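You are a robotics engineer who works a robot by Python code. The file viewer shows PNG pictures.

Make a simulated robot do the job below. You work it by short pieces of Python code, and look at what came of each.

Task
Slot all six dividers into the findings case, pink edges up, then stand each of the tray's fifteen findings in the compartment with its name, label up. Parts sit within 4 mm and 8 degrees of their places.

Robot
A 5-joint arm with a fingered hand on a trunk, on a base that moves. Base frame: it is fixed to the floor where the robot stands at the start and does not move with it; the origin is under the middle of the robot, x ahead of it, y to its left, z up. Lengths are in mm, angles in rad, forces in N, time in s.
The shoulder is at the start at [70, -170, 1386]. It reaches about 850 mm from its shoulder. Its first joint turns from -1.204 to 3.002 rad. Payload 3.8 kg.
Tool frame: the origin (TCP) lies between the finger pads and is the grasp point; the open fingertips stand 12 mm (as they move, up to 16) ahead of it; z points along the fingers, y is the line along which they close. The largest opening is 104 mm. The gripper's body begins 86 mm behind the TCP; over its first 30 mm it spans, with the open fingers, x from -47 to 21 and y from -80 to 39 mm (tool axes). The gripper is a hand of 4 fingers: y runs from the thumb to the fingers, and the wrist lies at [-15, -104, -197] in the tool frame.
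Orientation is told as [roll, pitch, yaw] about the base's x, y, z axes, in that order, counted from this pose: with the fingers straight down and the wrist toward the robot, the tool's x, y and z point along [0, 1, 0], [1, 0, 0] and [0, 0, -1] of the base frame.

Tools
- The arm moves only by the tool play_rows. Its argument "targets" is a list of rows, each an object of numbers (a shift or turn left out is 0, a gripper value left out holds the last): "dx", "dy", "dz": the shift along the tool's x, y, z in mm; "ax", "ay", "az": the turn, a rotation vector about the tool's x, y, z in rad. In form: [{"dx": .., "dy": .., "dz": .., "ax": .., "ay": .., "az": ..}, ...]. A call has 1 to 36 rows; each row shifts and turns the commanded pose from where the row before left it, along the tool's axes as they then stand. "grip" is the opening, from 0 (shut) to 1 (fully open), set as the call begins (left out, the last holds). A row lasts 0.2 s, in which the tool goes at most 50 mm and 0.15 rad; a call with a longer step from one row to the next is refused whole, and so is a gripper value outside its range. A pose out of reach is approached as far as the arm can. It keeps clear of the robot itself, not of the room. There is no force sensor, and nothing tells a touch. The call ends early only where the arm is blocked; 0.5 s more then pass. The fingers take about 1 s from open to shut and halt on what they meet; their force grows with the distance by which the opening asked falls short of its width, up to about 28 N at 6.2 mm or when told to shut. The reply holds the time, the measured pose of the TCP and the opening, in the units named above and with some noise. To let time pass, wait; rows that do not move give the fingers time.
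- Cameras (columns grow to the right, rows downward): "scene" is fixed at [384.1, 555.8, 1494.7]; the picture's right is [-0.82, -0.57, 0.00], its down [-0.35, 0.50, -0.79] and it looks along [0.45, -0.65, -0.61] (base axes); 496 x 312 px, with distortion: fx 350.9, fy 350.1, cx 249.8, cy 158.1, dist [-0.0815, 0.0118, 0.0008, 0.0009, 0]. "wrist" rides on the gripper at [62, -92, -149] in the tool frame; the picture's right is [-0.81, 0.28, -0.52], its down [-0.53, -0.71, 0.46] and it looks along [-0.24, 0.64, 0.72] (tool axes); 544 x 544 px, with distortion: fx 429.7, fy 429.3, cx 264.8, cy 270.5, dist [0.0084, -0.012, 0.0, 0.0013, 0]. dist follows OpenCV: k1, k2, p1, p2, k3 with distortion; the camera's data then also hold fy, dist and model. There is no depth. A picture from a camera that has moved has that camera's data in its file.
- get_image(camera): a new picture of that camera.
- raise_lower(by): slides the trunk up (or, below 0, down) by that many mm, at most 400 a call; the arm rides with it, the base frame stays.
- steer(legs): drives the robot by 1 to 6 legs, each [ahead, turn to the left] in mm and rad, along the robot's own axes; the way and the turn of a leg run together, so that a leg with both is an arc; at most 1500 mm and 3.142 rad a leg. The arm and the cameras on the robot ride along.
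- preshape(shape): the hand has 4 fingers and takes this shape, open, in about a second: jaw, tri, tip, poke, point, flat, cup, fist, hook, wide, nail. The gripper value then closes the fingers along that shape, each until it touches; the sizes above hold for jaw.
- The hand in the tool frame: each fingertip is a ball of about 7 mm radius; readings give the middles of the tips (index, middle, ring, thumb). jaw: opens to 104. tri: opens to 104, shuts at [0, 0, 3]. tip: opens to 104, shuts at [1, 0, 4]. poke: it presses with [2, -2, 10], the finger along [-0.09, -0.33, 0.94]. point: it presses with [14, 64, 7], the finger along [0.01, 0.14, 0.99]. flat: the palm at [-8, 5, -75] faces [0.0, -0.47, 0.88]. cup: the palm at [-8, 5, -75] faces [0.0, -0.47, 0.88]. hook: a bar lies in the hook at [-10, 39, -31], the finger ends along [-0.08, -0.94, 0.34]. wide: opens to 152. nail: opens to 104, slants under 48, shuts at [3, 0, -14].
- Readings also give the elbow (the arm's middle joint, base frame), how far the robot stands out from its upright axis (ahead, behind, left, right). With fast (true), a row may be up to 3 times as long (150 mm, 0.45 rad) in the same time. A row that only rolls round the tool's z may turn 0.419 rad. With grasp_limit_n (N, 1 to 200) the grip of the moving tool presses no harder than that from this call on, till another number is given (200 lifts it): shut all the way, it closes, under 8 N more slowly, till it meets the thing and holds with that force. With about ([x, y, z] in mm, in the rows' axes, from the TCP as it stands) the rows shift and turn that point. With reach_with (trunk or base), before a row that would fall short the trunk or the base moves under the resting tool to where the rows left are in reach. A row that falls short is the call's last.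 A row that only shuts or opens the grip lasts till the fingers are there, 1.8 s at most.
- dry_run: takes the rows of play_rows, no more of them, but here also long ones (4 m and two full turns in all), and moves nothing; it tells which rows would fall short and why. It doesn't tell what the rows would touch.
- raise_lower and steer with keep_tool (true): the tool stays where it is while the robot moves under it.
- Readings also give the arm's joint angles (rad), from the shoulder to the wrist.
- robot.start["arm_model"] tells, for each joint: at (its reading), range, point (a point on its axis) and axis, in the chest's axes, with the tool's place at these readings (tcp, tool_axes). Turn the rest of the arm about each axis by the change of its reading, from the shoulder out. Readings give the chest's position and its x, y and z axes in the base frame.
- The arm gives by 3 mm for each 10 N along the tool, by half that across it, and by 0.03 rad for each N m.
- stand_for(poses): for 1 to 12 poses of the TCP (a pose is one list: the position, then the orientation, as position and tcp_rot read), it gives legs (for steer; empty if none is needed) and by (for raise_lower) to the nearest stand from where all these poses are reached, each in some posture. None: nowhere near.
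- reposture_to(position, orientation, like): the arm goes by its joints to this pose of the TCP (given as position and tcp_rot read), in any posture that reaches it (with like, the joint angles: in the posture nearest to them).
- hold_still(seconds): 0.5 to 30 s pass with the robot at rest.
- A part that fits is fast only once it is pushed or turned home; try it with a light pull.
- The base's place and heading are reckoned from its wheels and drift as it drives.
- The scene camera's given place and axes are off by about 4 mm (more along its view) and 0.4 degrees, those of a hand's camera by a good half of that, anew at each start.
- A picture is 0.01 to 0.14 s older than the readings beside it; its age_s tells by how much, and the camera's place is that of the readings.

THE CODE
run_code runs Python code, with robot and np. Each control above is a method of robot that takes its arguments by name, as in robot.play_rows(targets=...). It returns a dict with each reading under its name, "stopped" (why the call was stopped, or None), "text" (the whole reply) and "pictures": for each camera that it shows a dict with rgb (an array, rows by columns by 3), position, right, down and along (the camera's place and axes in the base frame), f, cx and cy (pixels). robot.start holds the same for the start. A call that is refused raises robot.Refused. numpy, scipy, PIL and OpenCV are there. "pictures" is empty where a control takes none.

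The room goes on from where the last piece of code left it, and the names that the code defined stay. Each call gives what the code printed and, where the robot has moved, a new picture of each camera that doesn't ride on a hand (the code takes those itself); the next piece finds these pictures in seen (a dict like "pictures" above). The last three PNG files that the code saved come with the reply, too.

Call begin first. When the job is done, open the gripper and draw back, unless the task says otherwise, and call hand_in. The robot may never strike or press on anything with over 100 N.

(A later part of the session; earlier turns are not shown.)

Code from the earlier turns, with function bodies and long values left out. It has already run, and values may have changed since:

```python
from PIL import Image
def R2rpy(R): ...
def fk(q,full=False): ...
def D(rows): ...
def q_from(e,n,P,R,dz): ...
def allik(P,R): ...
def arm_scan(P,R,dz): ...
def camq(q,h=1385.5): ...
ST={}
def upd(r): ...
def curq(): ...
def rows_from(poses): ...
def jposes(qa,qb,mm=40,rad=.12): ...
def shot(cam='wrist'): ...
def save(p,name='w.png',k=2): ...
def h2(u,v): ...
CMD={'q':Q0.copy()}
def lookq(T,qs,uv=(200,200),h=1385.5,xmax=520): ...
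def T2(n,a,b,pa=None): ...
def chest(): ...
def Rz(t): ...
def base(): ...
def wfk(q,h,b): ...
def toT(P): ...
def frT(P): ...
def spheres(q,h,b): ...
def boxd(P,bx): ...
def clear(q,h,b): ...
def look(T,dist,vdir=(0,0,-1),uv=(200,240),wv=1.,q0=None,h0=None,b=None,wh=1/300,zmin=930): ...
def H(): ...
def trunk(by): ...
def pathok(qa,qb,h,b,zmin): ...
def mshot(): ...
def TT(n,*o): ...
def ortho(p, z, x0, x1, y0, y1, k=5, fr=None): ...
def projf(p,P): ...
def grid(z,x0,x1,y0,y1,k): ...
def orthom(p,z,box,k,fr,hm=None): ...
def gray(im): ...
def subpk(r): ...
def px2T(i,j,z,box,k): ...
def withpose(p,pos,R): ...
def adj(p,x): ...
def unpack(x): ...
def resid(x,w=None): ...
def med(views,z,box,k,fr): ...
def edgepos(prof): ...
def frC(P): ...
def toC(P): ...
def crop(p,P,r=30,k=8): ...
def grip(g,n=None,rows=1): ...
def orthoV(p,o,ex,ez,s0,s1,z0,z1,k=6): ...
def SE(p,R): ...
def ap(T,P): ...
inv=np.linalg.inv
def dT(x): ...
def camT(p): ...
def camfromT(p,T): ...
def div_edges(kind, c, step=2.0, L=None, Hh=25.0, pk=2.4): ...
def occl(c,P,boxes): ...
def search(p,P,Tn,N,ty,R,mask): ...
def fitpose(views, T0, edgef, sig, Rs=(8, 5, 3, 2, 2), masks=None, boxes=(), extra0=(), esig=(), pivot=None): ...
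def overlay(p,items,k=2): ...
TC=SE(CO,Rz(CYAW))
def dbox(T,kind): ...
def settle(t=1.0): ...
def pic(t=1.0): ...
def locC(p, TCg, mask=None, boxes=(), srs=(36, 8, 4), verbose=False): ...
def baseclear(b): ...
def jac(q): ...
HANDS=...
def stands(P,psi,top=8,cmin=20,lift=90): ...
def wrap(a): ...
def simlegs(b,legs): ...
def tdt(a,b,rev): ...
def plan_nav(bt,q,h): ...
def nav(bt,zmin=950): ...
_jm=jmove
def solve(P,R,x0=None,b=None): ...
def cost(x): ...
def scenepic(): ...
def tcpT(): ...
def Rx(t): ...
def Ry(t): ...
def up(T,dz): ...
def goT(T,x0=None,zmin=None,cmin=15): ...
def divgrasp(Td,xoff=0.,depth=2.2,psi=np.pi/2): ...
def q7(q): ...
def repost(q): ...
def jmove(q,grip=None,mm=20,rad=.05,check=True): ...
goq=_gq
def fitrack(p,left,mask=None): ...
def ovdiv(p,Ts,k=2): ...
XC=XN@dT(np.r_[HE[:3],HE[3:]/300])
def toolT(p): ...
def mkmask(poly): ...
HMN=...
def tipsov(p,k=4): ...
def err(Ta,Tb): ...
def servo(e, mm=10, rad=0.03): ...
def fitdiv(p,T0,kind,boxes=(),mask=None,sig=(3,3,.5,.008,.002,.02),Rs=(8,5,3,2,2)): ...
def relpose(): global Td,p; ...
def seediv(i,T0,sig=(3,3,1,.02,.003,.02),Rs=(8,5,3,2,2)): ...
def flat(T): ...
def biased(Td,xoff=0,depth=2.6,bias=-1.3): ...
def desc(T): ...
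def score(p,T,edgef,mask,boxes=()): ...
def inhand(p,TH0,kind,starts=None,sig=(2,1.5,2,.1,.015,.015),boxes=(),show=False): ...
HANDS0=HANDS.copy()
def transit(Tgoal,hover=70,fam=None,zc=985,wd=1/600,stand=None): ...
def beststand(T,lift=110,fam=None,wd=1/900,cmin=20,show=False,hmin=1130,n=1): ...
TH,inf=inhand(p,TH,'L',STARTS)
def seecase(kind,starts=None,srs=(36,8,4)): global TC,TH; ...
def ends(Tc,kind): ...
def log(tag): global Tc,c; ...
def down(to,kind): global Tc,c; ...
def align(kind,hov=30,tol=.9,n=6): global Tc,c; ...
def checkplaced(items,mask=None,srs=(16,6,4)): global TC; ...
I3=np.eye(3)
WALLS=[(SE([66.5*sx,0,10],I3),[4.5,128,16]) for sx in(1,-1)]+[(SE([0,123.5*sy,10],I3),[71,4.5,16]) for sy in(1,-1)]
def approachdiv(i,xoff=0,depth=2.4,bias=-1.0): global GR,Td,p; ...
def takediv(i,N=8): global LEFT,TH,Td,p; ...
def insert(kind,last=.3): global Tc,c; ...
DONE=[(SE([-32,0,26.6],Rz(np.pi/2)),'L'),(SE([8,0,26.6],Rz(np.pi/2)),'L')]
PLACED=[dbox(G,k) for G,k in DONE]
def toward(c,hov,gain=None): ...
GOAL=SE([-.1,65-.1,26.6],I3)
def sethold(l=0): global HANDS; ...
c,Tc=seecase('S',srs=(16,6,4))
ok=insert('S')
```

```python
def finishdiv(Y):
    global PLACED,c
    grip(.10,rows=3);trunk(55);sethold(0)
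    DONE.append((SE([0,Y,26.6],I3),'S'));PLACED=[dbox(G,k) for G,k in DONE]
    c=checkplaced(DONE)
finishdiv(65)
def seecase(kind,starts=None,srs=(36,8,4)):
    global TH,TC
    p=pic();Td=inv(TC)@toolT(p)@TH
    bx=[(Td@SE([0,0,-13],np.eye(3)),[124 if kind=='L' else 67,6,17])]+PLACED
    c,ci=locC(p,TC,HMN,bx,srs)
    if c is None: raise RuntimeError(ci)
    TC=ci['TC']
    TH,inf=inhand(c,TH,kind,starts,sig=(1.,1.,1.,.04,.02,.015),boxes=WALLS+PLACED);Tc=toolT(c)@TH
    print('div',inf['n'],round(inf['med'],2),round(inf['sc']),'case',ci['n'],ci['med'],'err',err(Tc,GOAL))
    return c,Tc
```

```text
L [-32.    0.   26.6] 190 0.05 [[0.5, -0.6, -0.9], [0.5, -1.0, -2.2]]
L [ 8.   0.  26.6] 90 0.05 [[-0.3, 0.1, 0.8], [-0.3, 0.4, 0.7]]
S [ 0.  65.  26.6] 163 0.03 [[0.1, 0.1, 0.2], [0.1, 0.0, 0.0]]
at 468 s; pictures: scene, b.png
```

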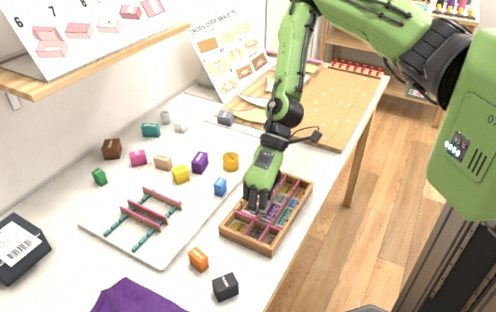

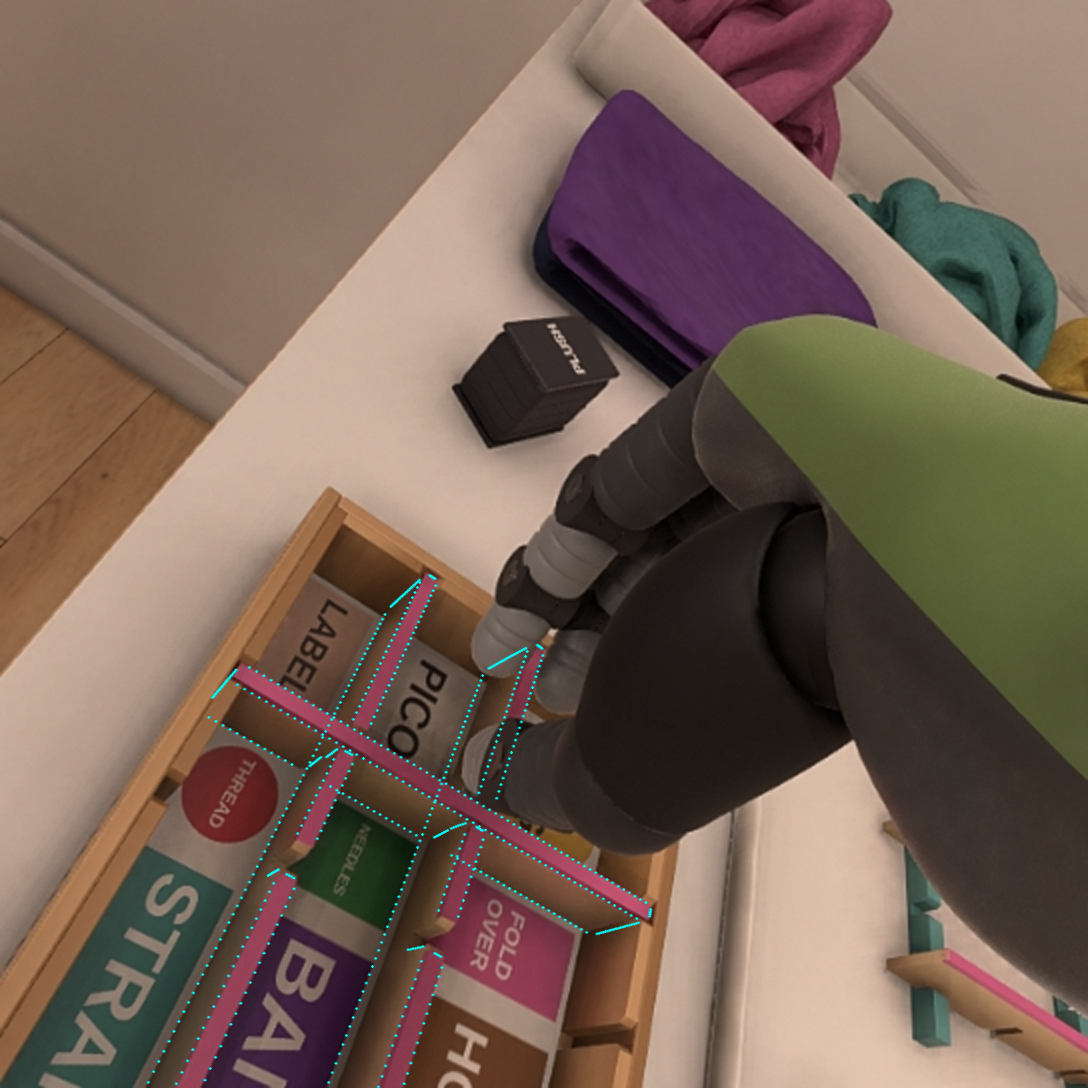

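```python
approachdiv(3,xoff=-12,depth=1.8,bias=0)
takediv(3)
GOAL=SE([-.1,-73-.1,26.6],I3)
Tg=TC@GOAL@inv(TH);print(R2rpy(Tg[:3,:3]))
st=beststand(Tg,show=True,lift=105);print(plan_nav(st[0],st[1][:5],min(1484,st[1][5]+135)),pathok(CMD['q'],st[1][:5],1484,base(),0),CMD['q'])
```

```text
stand [384.565  86.949   0.887] [  -0.735    2.07     1.77     0.355    1.493 1141.564] (475, -350, 45) [  0.37  97.91 130.41]
nav [[0.0, -0.04], [166.01, 0.0], [0.0, 0.05]] err [-0.565  1.651 -0.   ]
[(185, [0.2, -3.0, 0.5]), (186, [0.2, -3.0, 0.5]), (56, [-2.6, 9.2, 0.0])]
160 0.03 [  0.096   0.716 -30.519  -0.001   0.003   0.002]
131 0.02 [ -0.104  -0.425 -13.024  -0.      0.004   0.005]
130 0.02 [ -0.133  -0.372 -12.594   0.005  -0.004  -0.005]
[-0.175  0.009  1.013  0.003 -0.005 -0.005] [[-3.7, -12.2, -6.4], [-20.5, -12.2, -6.2], [-12.6, 12.1, -7.2]]
0.0 121 115 [944.101 229.757 906.633  -0.025   0.004  -3.045] [[-4.1, -8.0, -6.5], [-20.7, -8.2, -7.5], [-12.4, 6.6, -7.1]]
[ 0.01  -0.042 -1.457]
stand [336.825 251.153   0.376] [  -0.513    0.687    2.089   -1.843    2.101 1338.031] (225, -425, -105) [  0.27  55.99 217.08]
[[-80.0, 0.0], [0.0, 0.394019998957698], [266.65609154496025, 0.0], [0.0, -0.9047927861041369], [-80.0, 0.0]] (-7.804717325584022, np.float64(997.3198159739479)) [-0.742  2.064  1.76   0.374  1.484]
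at 491 s; pictures: scene, a.png
```

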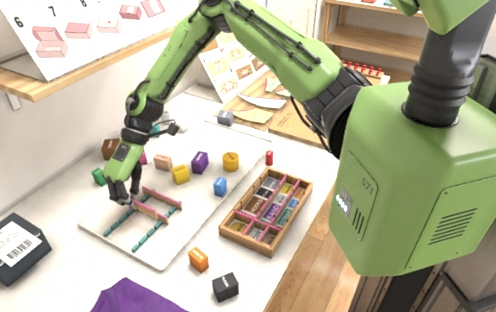

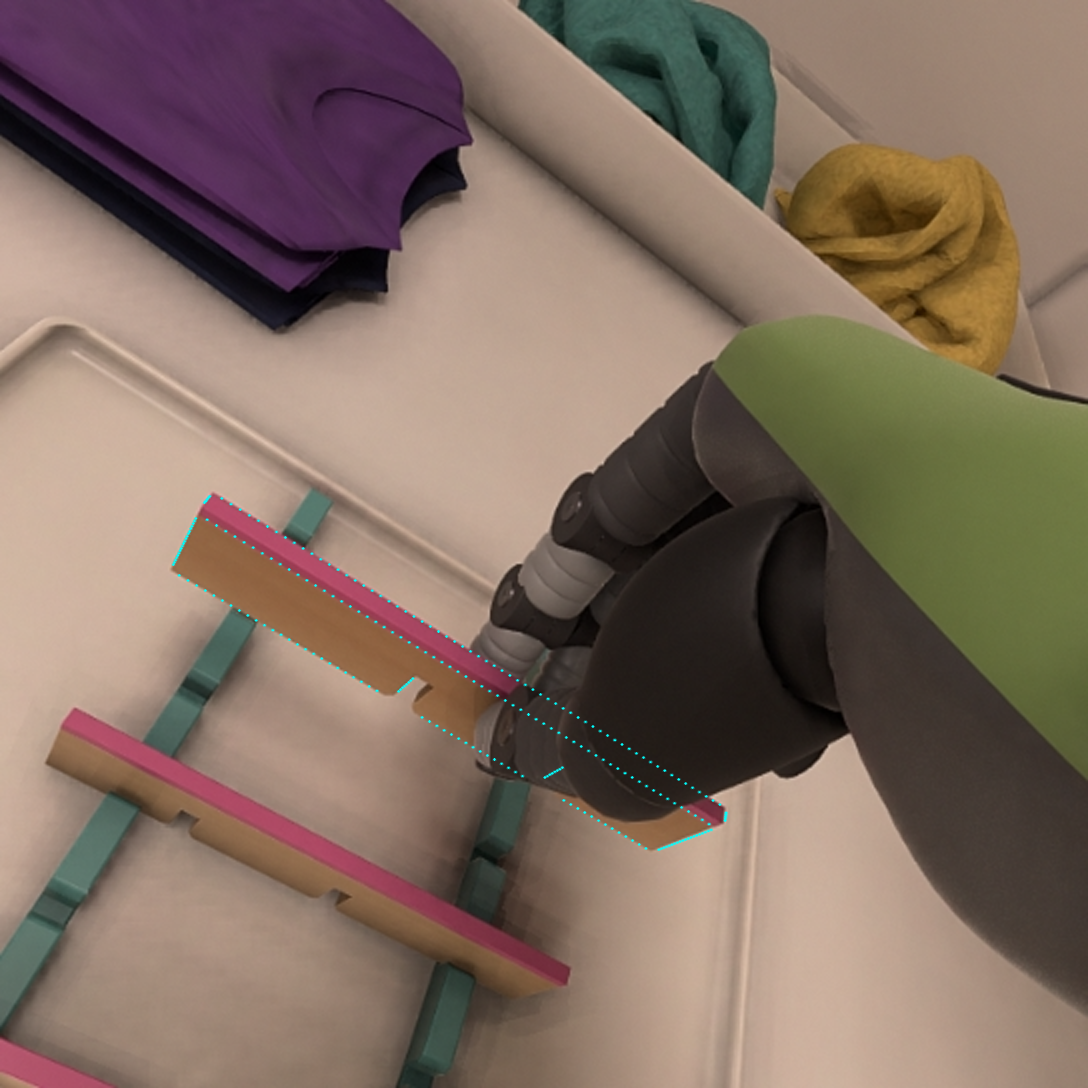

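```python
def transit(Tgoal,hover=70,fam=None,zc=985,wd=1/900,stand=None,zpath=950):
    bs,xg=stand or beststand(Tgoal,fam=fam,show=True,lift=hover+45,wd=wd)
    z=wfk(CMD['q'],H(),base())[0][2]
    if z<zc:
        dz=min(zc-z,1484-H());assert min(clear(CMD['q'],H()+dz,base()).values())>15;trunk(dz)
    hq=min(1484,xg[5]+zc-Tgoal[2,3]);hm=max(hq,H())
    zl=pathok(CMD['q'],xg[:5],hm,base(),0)[1]
    if zl<zpath+5: hm=min(1484,hm+zpath+5-zl)
    b=base()
    for back in(0,100,200,300,400):
        b2=b-back*np.array([np.cos(b[2]),np.sin(b[2]),0])
        if pathok(CMD['q'],xg[:5],hm,b2,0)[0]>50:break
    else: raise RuntimeError('no room to refold')
    if back:
        bs_=simlegs(b,[[-back,0]]);assert min(baseclear(x) for x in bs_)>30 and min(min(clear(CMD['q'],H(),x).values()) for x in bs_)>15
        r=upd(robot.steer(legs=[[-float(back),0.]]));assert not r['stopped'],r['text']
    goq(xg[:5],hq,zmin=zpath,cmin=35);nav(bs)
    return goT(up(Tgoal,hover),np.r_[xg[:5],xg[5]+hover])
transit(Tg,hover=60,stand=st)
c,Tc=seecase('S',starts=[(0,-.03),(0,0),(0,.03)])
Image.fromarray(ovdiv(c,{3:Tc})).save('b.png')
toward(c,42);c,Tc=seecase('S',srs=(16,6,4));print(ends(Tc,'S'))
print(align('S'))
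Image.fromarray(ovdiv(c,{3:Tc})).save('b.png')
```

```text
Traceback (most recent call last):
  File "code71", line 18, in transit
    goq(xg[:5],hq,zmin=zpath,cmin=35);nav(bs)
    ~~~^^^^^^^^^^^^^^^^^^^^^^^^^^^^^^
  File "code19", line 22, in goq
    jmove(q)
    ~~~~~^^^
  File "code38", line 4, in jmove
    if np.abs(q-CMD['q']).max()>.35: return repost(q)
                                            ~~~~~~^^^
  File "code37", line 5, in repost
    r=upd(robot.reposture_to(position=[float(v) for v in P],orientation=[float(v) for v in R2rpy(Rw)],like=q7(q)))
          ~~~~~~~~~~~~~~~~~~^^^^^^^^^^^^^^^^^^^^^^^^^^^^^^^^^^^^^^^^^^^^^^^^^^^^^^^^^^^^^^^^^^^^^^^^^^^^^^^^^^^^^
Refused: it found no way there; nothing moved
at 497 s; pictures: scene
```

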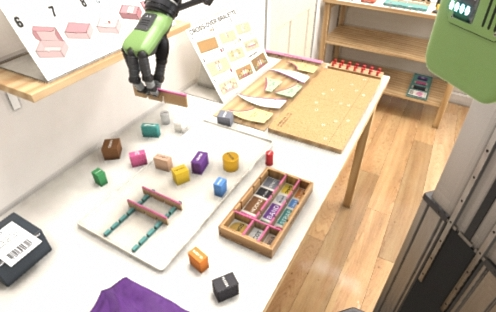

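```python
qg=st[1][:5];print(base(),H(),curq(),CMD['q'])
ps,rows=jposes(CMD['q'],qg,30,.09);print(len(rows))
for t in np.linspace(0,1,7):
    q=CMD['q']+(qg-CMD['q'])*t;print(q,fk(q)[0],np.linalg.svd(jac(q)[:,:5],compute_uv=False)[-1].round(1))
print(robot.dry_run(targets=rows[:36])['text'])
```

```text
[323.3    10.6     0.887] 1470.2 [-0.742  2.063  1.763  0.368  1.482] [-0.742  2.064  1.76   0.374  1.484]
31
[-0.742  2.064  1.76   0.374  1.484] [ 472.267 -351.981 -291.417] 134.9
[-0.704  1.835  1.815  0.005  1.587] [ 484.688 -401.14  -317.284] 124.2
[-0.666  1.605  1.869 -0.365  1.69 ] [ 472.51  -450.348 -345.987] 85.3
[-0.628  1.375  1.924 -0.734  1.793] [ 434.247 -487.373 -381.032] 49.4
[-0.589  1.146  1.979 -1.104  1.896] [ 374.148 -499.936 -421.112] 55.2
[-0.551  0.916  2.034 -1.473  1.999] [ 300.852 -479.631 -459.732] 94.7
[-0.513  0.687  2.089 -1.843  2.101] [ 224.999 -424.998 -486.68 ] 132.7
every row is in reach
fingertips at the last pose, as now bent (base frame): [[806.0, -84.0, 980.0], [792.0, -95.0, 980.0], [769.0, -92.0, 1049.0], [791.0, -78.0, 980.0]]
at 497 s; pictures: scene
```

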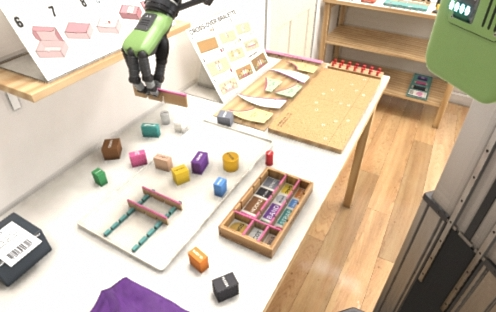

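```python
def jmove(q,grip=None,mm=20,rad=.05,check=True):
    q=np.array(q);big=np.abs(q-CMD['q']).max()>.35
    for m_,r_ in([(30,.09),(20,.06)] if big else[(mm,rad)]):
        ps,rows=jposes(CMD['q'],q,m_,r_)
        if len(rows)<=36:
            if 'every row is in reach' in robot.dry_run(targets=rows)['text']: return _jm(q,grip=grip,mm=m_,rad=r_,check=False)
        else:
            mid=(CMD['q']+q)/2;jmove(mid);return jmove(q)
    print('rows refused, reposture');return repost(q)
transit(Tg,hover=60,stand=st);print(curq()-CMD['q'])
c,Tc=seecase('S',starts=[(0,-.03),(0,0),(0,.03)])
Image.fromarray(ovdiv(c,{3:Tc})).save('b.png')
toward(c,42);c,Tc=seecase('S',srs=(16,6,4));print(ends(Tc,'S'))
print(align('S'))
Image.fromarray(ovdiv(c,{3:Tc})).save('b.png')
```

```text
nav [[0.0, 0.36], [284.6, 0.0], [0.0, -0.87], [-80.0, 0.0]] err [5.475 1.347 0.008]
[ 0.002 -0.001 -0.007  0.007  0.001]
div 116 0.23 80 case 25 0.058 err [-5.528 -2.321 58.1   -0.001 -0.035  0.016]
div 120 0.24 79 case 23 0.036 err [ 0.075  0.223 41.842 -0.    -0.002  0.003]
[[ 0.13   0.423 41.981]
 [ 0.131  0.013 41.703]]
div 119 0.23 75 case 20 0.034 err [ 0.029  0.475 30.966 -0.012 -0.026  0.018]
    [[0.68, 1.34, 32.67], [0.75, -1.03, 29.28]]
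div 116 0.23 81 case 21 0.04 err [-0.022  0.601 30.188 -0.001  0.013 -0.003]
    [[-0.37, 0.34, 29.34], [-0.35, 0.79, 31.04]]
True
at 522 s; pictures: scene, b.png
```

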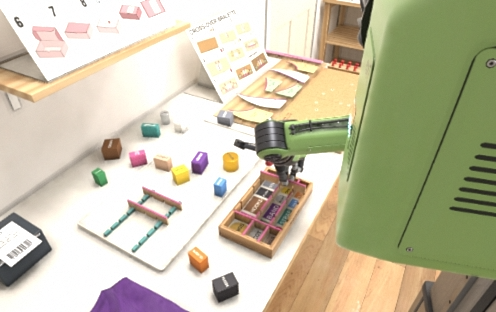

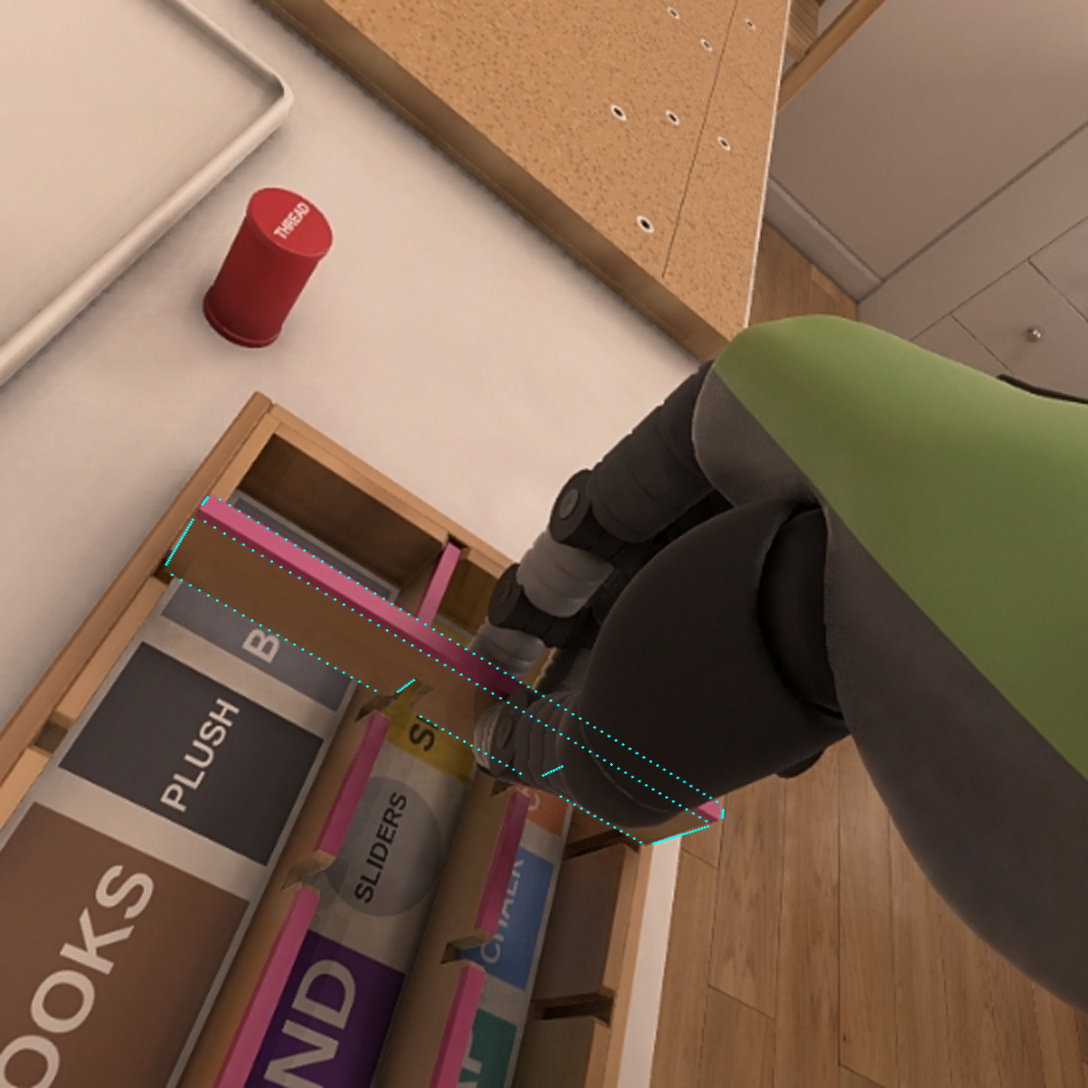

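```python
ok=insert('S',last=.6);print(ok,ST['fingertips'])
Image.fromarray(ovdiv(c,{3:Tc})).save('a.png')
```

```text
div 117 0.09 82 case 20 0.041 err [ 0.883  1.75  24.315  0.005 -0.002  0.016]
    22 [[0.94, 2.95, 24.48], [0.95, 0.84, 24.16]]
div 111 0.07 77 case 20 0.045 err [ 0.822  2.33  17.831  0.061 -0.005  0.009]
    17 [[0.94, 4.47, 18.22], [0.95, 3.35, 17.54]]
stuck?
False [[9.5, 7.6, 4.0], [-8.4, 6.7, 3.5], [-25.6, -5.6, -65.7], [-0.7, -7.4, 3.2]]
at 525 s; pictures: scene, a.png
```

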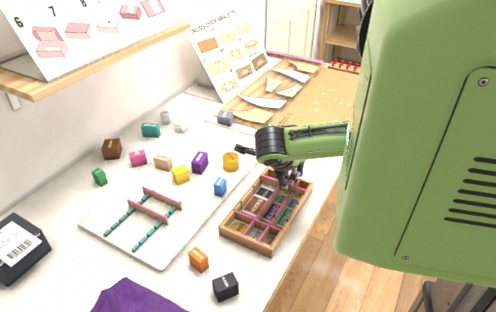

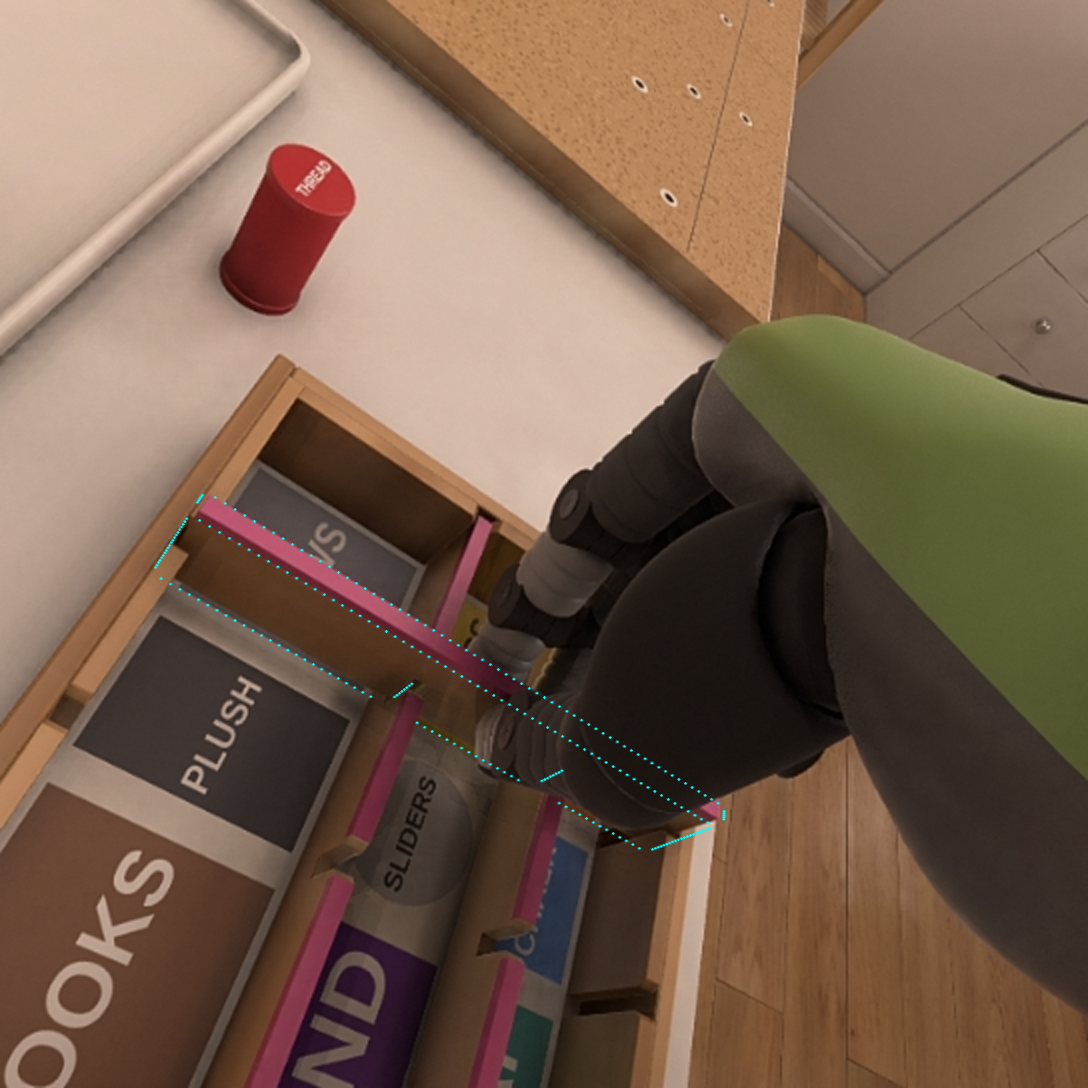

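```python
def tie(TH):
    # put the plate's mid-plane between the fingertips
    t=ap(inv(TH),ST['fingertips']);m=((t[0,1]+t[1,1])/2+t[3,1])/2
    cam=ap(inv(TH),XC[:3,3]);v=cam-t[[0,1,3]].mean(0)
    return TH@SE(v*(m/v[1]),I3)
print(ap(inv(TH),ST['fingertips'])[[0,1,3]])
TH=tie(TH)
TH,inf=inhand(c,TH,'S',[(0,0),(.05,0),(-.05,0)],sig=(.5,.1,1.,.03,.02,.01),boxes=WALLS+PLACED,show=True);Tc=toolT(c)@TH;print(ends(Tc,'S'),ap(inv(TH),ST['fingertips'])[[0,1,3]])
Image.fromarray(ovdiv(c,{3:Tc},4)[900:1800,200:1550]).save('a.png')
```

```text
[[ -3.863 -11.305 -10.691]
 [-21.655  -9.601  -9.272]
 [-13.419   4.134 -10.577]]
(0, 0) 67.3 102 0.237 [ -0.174 -73.663  40.159   0.088   0.001   0.004] [0.087 0.097 0.192 0.004 0.009 0.007]
(0.05, 0) 65.6 102 0.226 [ -0.197 -73.676  40.138   0.088  -0.      0.004] [0.083 0.097 0.178 0.004 0.009 0.007]
(-0.05, 0) 67.7 102 0.239 [ -0.184 -73.649  40.157   0.086  -0.001   0.005] [0.087 0.096 0.207 0.004 0.009 0.006]
[[-0.083  2.023 13.688]
 [-0.081  1.361 13.618]] [[ -2.85   -8.357  -6.405]
 [-20.654  -6.687  -5.107]
 [-12.464   7.042  -6.726]]
at 525 s; pictures: a.png
```

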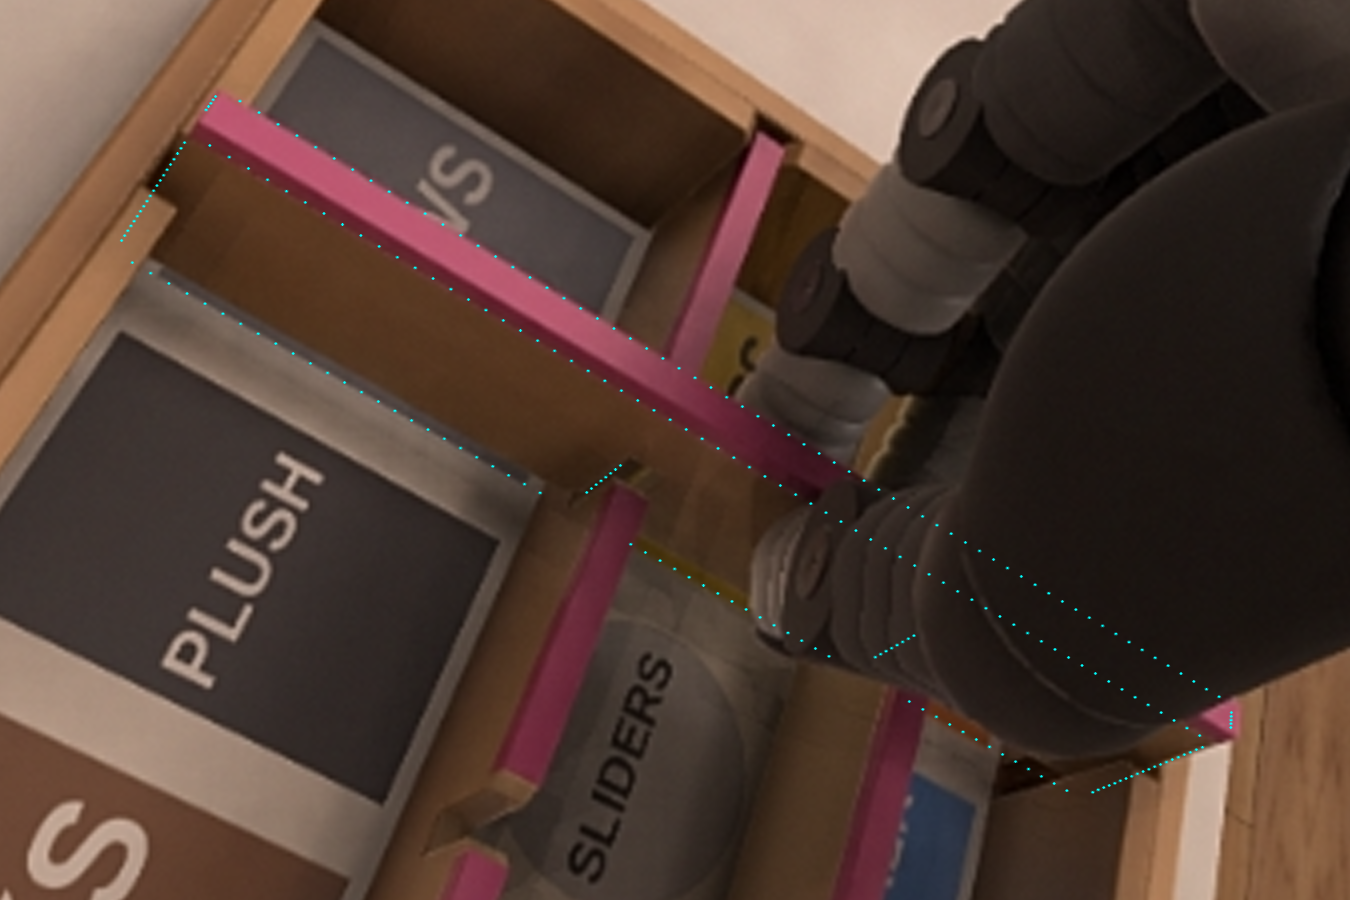

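```python
def toolC():
    global TC,c
    p=pic();Td=inv(TC)@toolT(p)@TH
    c,ci=locC(p,TC,HMN,[(Td@SE([0,0,-13],I3),[67,6,17])]+PLACED,(16,6,4));TC=ci['TC'];return toolT(c),ci['n']
def pushhome(steps):
    T0=toolT(c)
    for dz in steps:
        trunk(dz);T1,n=toolC();e=err(T1,T0);print(dz,n,e,'top',(T1@TH)[2,3].round(1),ST['fingertips'][:2]);T0=T1
        if e[2]>dz+1.6:print('resists');break
pushhome([-4,-4,-3.5,-2.3])
Image.fromarray(ovdiv(c,{3:toolT(c)@TH})).save('a.png')
```

```text
-4 19 [-0.066  0.403 -4.664  0.     0.001 -0.   ] top 35.5 [[10.0, 6.7, 3.1], [-8.4, 6.7, 3.5]]
-4 19 [ 0.035 -0.325 -3.599 -0.005 -0.     0.001] top 31.9 [[9.2, 5.9, 3.2], [-8.4, 6.7, 3.5]]
-3.5 20 [ 0.038 -0.054 -3.51   0.001 -0.001  0.   ] top 28.4 [[9.2, 5.9, 3.2], [-8.4, 6.7, 3.5]]
-2.3 20 [ 0.006 -0.089 -1.911  0.002  0.    -0.   ] top 26.5 [[9.2, 5.9, 3.2], [-8.4, 6.7, 3.5]]
at 532 s; pictures: scene, a.png
```

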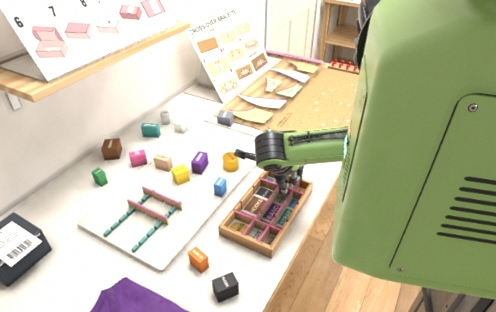

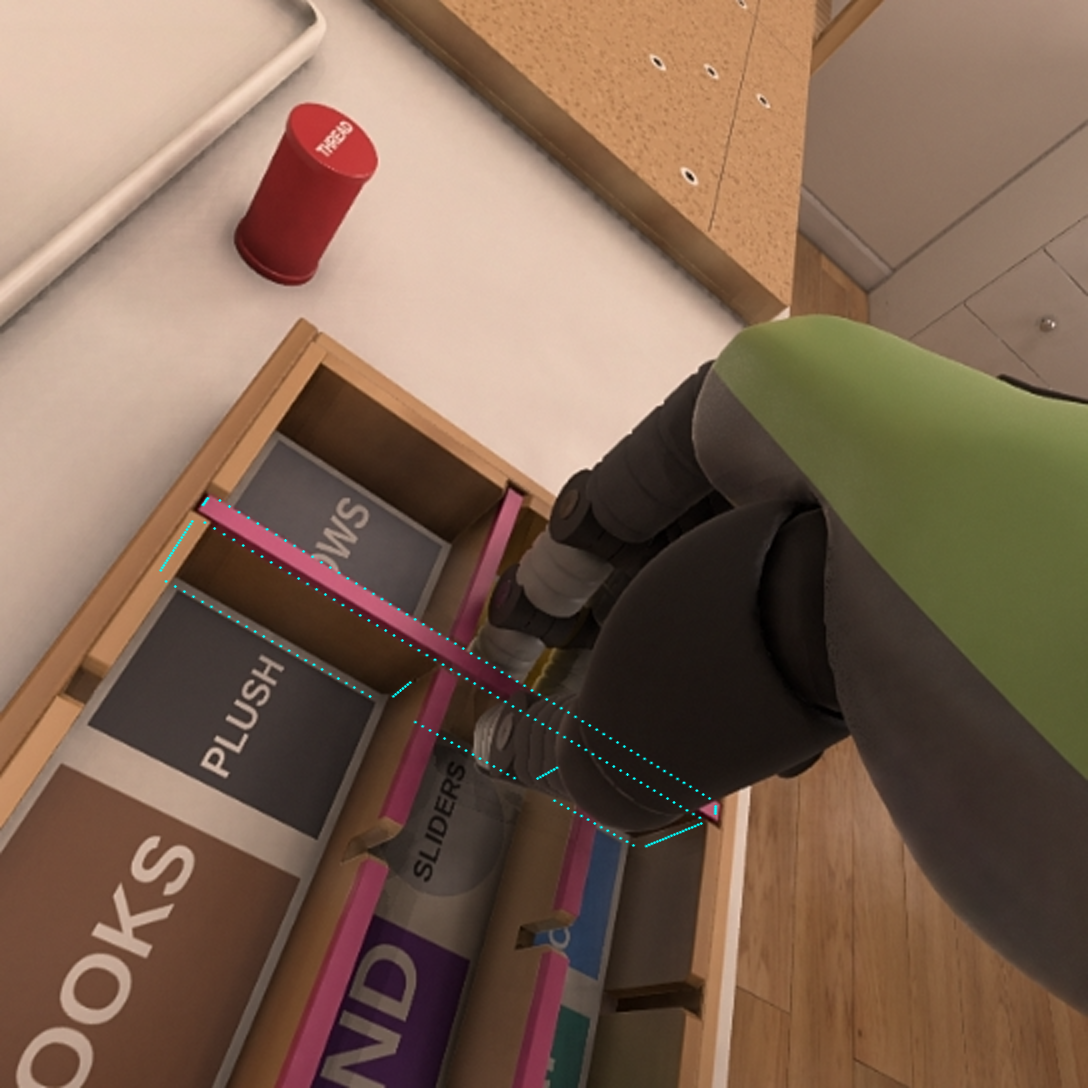

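```python
trunk(-.5);finishdiv(-73)
approachdiv(2,xoff=-12,depth=1.8,bias=0)
takediv(2)
```

```text
L [-32.    0.   26.6] 110 0.1 [[-0.1, 0.1, -1.5], [-0.1, 0.4, 0.1]]
L [ 8.   0.  26.6] 181 0.05 [[-0.5, 0.7, -3.1], [-0.5, 0.7, -0.6]]
S [ 0.  65.  26.6] 0 9 [[0.0, 0.0, 0.0], [0.0, 0.0, 0.0]]
S [  0.  -73.   26.6] 162 0.16 [[0.0, -0.5, -0.3], [0.0, -0.3, 0.4]]
stand [352.483 242.926   0.635] [  -0.804    2.045    1.625    0.635    1.239 1156.57 ] (450, -375, 60) [  0.31  96.38 182.85]
nav [[80.0, 0.0], [0.0, 0.17], [-73.8, 0.0], [0.0, 0.08]] err [ 0.317 -0.026 -0.001]
[(203, [0.4, -2.6, 0.2]), (204, [0.4, -2.6, 0.2]), (30, [0.5, 9.1, 0.1])]
160 0.04 [ -0.407  -0.315 -30.437   0.002   0.002   0.005]
133 0.04 [ -0.062  -0.03  -13.      0.001   0.001  -0.003]
[ 0.272  0.073  0.024  0.003  0.003 -0.002] [[-21.7, 11.1, -4.5], [-3.1, 11.8, -5.2], [-12.0, -12.5, -5.6]]
0.4 130 118 [950.55  207.101 905.779  -0.001   0.008   0.114] [[-20.5, 7.5, -6.4], [-3.5, 7.6, -6.7], [-12.7, -5.8, -6.2]]
at 564 s; pictures: scene, b.png, a.png
```

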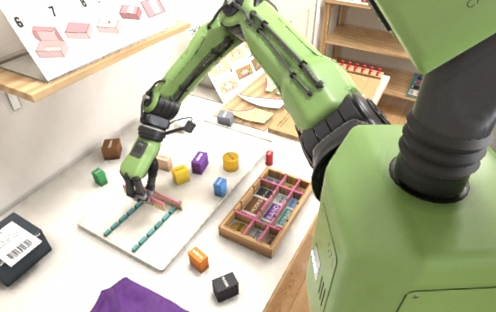

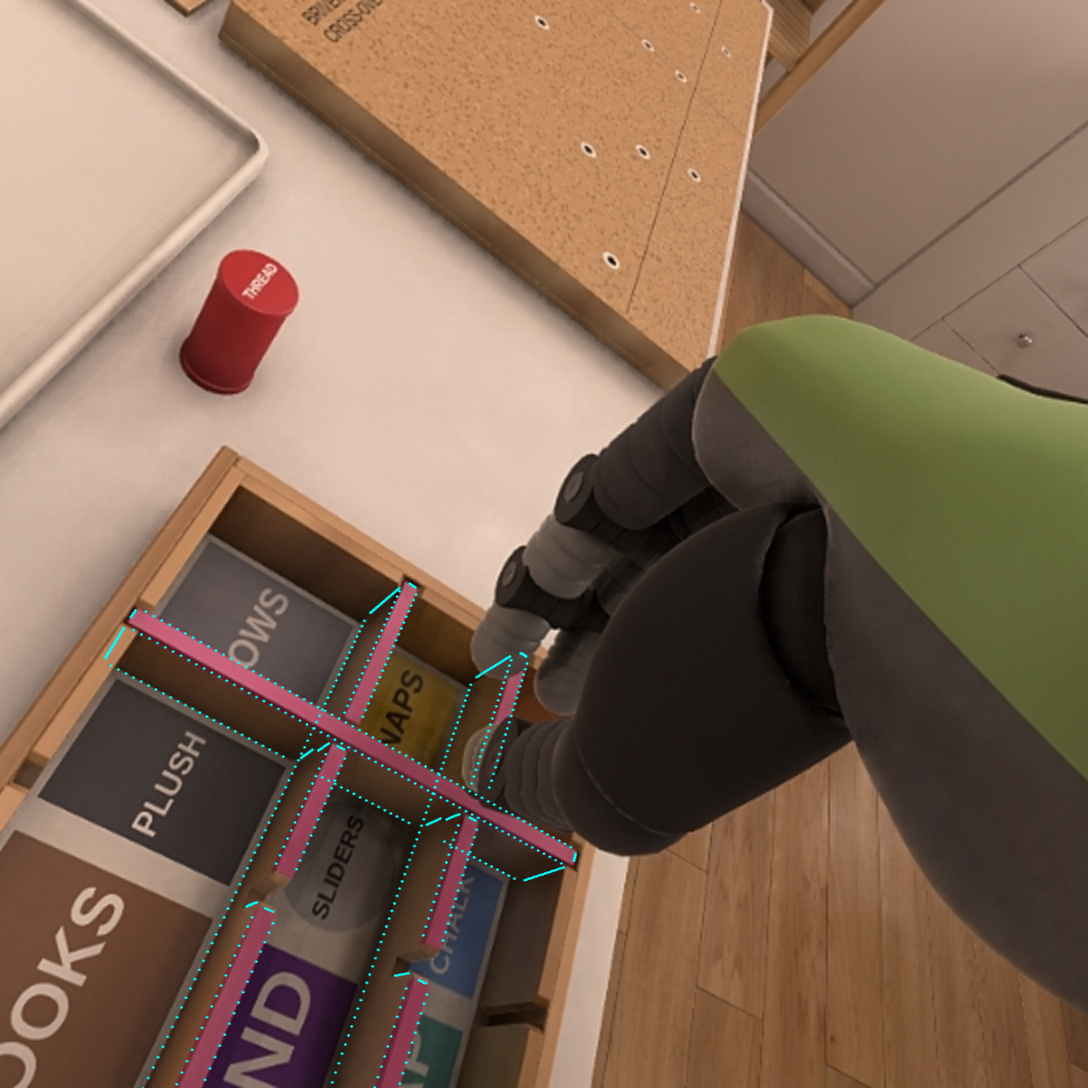

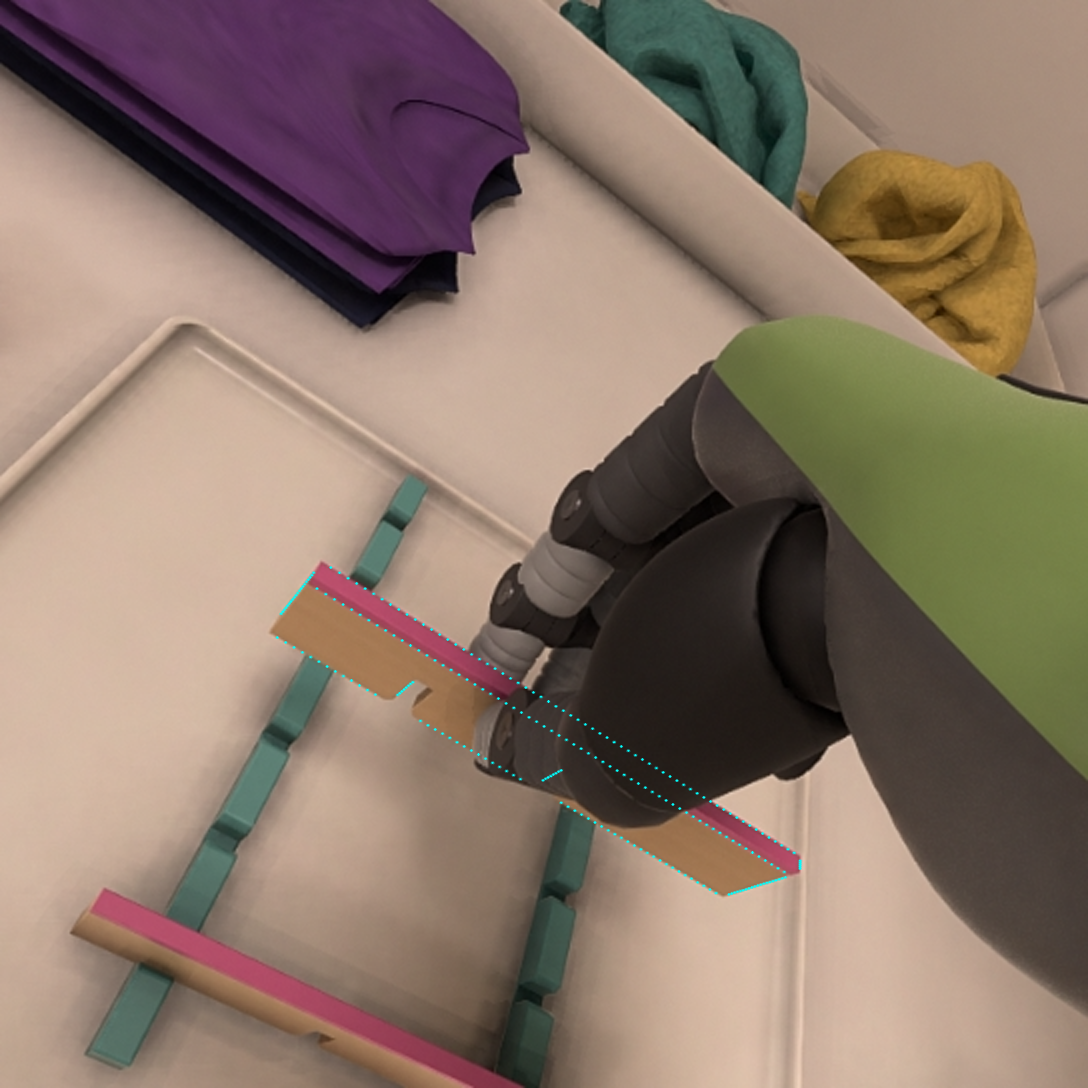

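```python
def placeshort(i,Y,fam):
    global GOAL,c,Tc,TH
    GOAL=SE([-.1,Y-.1,26.6],I3)
    transit(TC@GOAL@inv(TH),hover=60,fam=fam)
    c,Tc=seecase('S',starts=[(0,-.03),(0,0),(0,.03)])
    toward(c,42);c,Tc=seecase('S',srs=(16,6,4));print(ends(Tc,'S').tolist())
    ok=align('S');print(ok,ap(inv(TH),ST['fingertips'])[[0,1,3]].round(1).tolist())
    Image.fromarray(ovdiv(c,{i:Tc})).save('a.png');return ok
ok=placeshort(2,33,'out')
if ok:
    h=err(Tc,GOAL)[2];pushhome([22-h,-5,-4.5,-4,-4,-2.7,-2])
    Image.fromarray(ovdiv(c,{2:toolT(c)@TH})).save('b.png')
```

```text
stand [346.577 233.364   0.111] [  -0.917    2.18     2.146    0.343    0.856 1194.039] (325, -225, 90) [  0.22  99.   229.84]
nav [[-80.0, 0.0], [0.0, -0.06], [68.47, 0.0], [0.0, -0.46]] err [0.123 1.636 0.004]
div 131 0.07 112 case 49 0.034 err [-0.095 -5.55  57.239  0.017  0.005 -0.   ]
div 133 0.1 114 case 45 0.037 err [ 0.017  0.788 42.328 -0.009 -0.002 -0.016]
[[0.0714566406979884, -0.47347673617984243, 42.49562255392947], [0.0877651768918497, 1.5586345475366952, 42.163241488495906]]
div 130 0.06 111 case 45 0.036 err [ 0.316  0.09  29.055  0.007  0.001  0.008]
    [[0.29, 0.78, 29.01], [0.3, -0.25, 29.1]]
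True [[-20.5, 8.2, -6.7], [-3.8, 7.7, -7.1], [-13.1, -6.5, -5.9]]
-7.0548080160788516 45 [-0.092 -0.413 -6.573 -0.001  0.    -0.   ] top 49.1 [[8.0, 6.9, 3.8], [-8.7, 6.3, 4.4]]
-5 43 [ 0.239  0.154 -5.452  0.001  0.001  0.   ] top 43.6 [[8.0, 6.9, 3.8], [-8.7, 6.3, 4.4]]
-4.5 42 [-0.068 -0.418 -4.615 -0.001 -0.001 -0.   ] top 39.0 [[8.0, 6.9, 3.8], [-8.7, 6.3, 4.4]]
-4 39 [ 0.152  0.405 -3.741 -0.    -0.001 -0.   ] top 35.3 [[8.0, 6.9, 3.8], [-8.7, 6.3, 4.4]]
-4 39 [-0.055  0.286 -4.52   0.     0.001  0.   ] top 30.7 [[8.0, 6.9, 3.8], [-8.7, 6.3, 4.4]]
-2.7 38 [-0.028 -0.216 -2.185  0.     0.     0.   ] top 28.6 [[8.0, 6.9, 3.8], [-8.7, 6.3, 4.4]]
-2 37 [-0.007 -0.068 -1.775  0.    -0.001 -0.   ] top 26.8 [[8.0, 6.9, 3.8], [-8.3, 6.1, 3.9]]
at 593 s; pictures: scene, a.png, b.png
```

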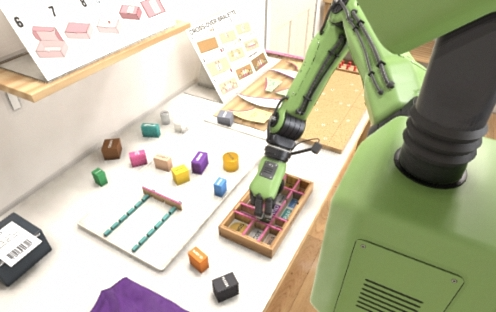

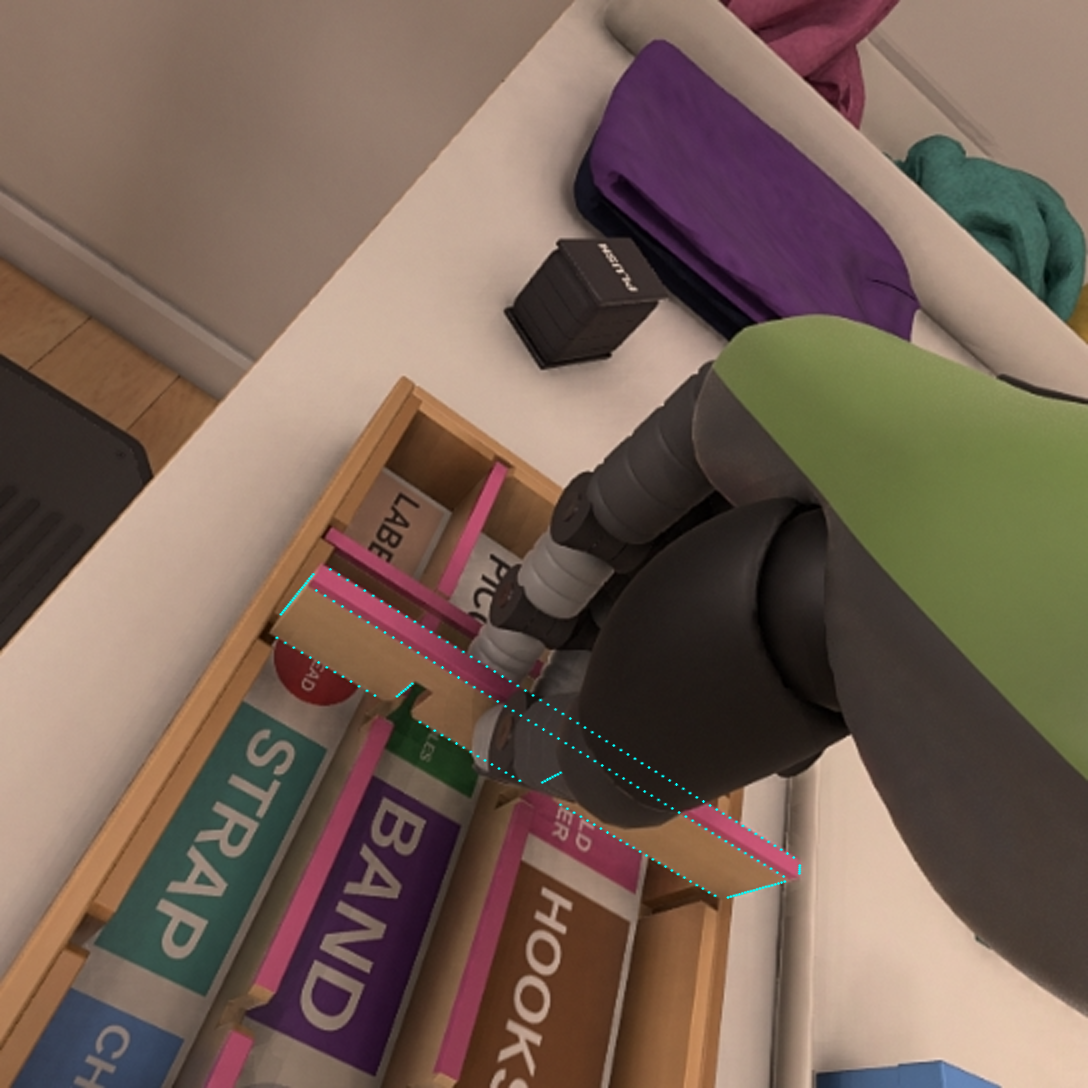

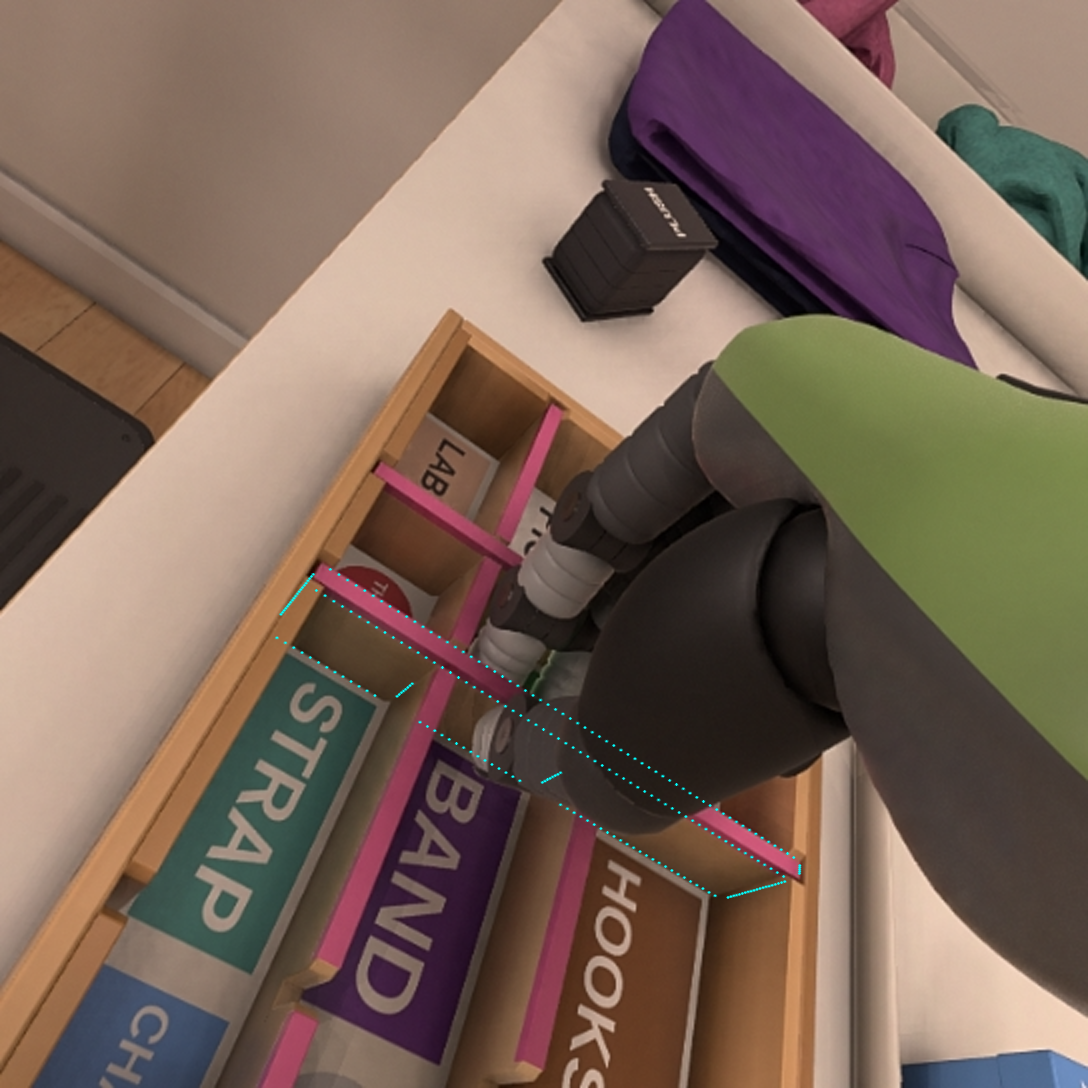

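```python
trunk(-.6);finishdiv(33)
approachdiv(0,xoff=-12,depth=1.8,bias=0)
takediv(0)
```

```text
L [-32.    0.   26.6] 228 0.04 [[0.4, -0.6, -0.6], [0.4, -0.8, -2.5]]
L [ 8.   0.  26.6] 97 0.03 [[-0.7, 0.1, 0.6], [-0.7, 0.2, 0.8]]
S [ 0.  65.  26.6] 77 0.05 [[0.4, 0.1, 0.0], [0.4, 0.1, 0.0]]
S [  0.  -73.   26.6] 0 9 [[0.0, 0.0, 0.0], [0.0, 0.0, 0.0]]
S [ 0.  33.  26.6] 162 0.04 [[0.3, -0.1, 0.3], [0.3, -0.1, -0.3]]
stand [371.449 246.944   0.634] [  -0.884    1.953    1.486    0.74     1.12  1189.161] (425, -425, 60) [  0.23 101.05 163.63]
nav [[0.0, 0.37], [27.98, 0.0], [0.0, 0.15]] err [ 1.551  0.356 -0.006]
[(222, [2.3, -4.8, 0.0]), (223, [2.3, -4.8, -0.0]), (58, [-0.1, 6.0, -0.1])]
166 0.03 [  0.381   0.108 -30.47   -0.      0.004   0.007]
132 0.03 [ -0.757  -0.27  -13.272   0.005  -0.003  -0.001]
132 0.03 [ -0.221  -0.396 -12.616  -0.001   0.004  -0.001]
[-0.179  0.031 -0.457 -0.001  0.003 -0.002] [[-3.2, -12.3, -4.8], [-21.2, -13.3, -5.2], [-11.8, 13.1, -5.4]]
1.1 121 118 [956.466 150.587 905.572   0.001  -0.007  -3.037] [[-4.1, -7.2, -6.5], [-20.9, -7.2, -5.5], [-12.4, 6.4, -7.1]]
at 620 s; pictures: scene, b.png, a.png
```

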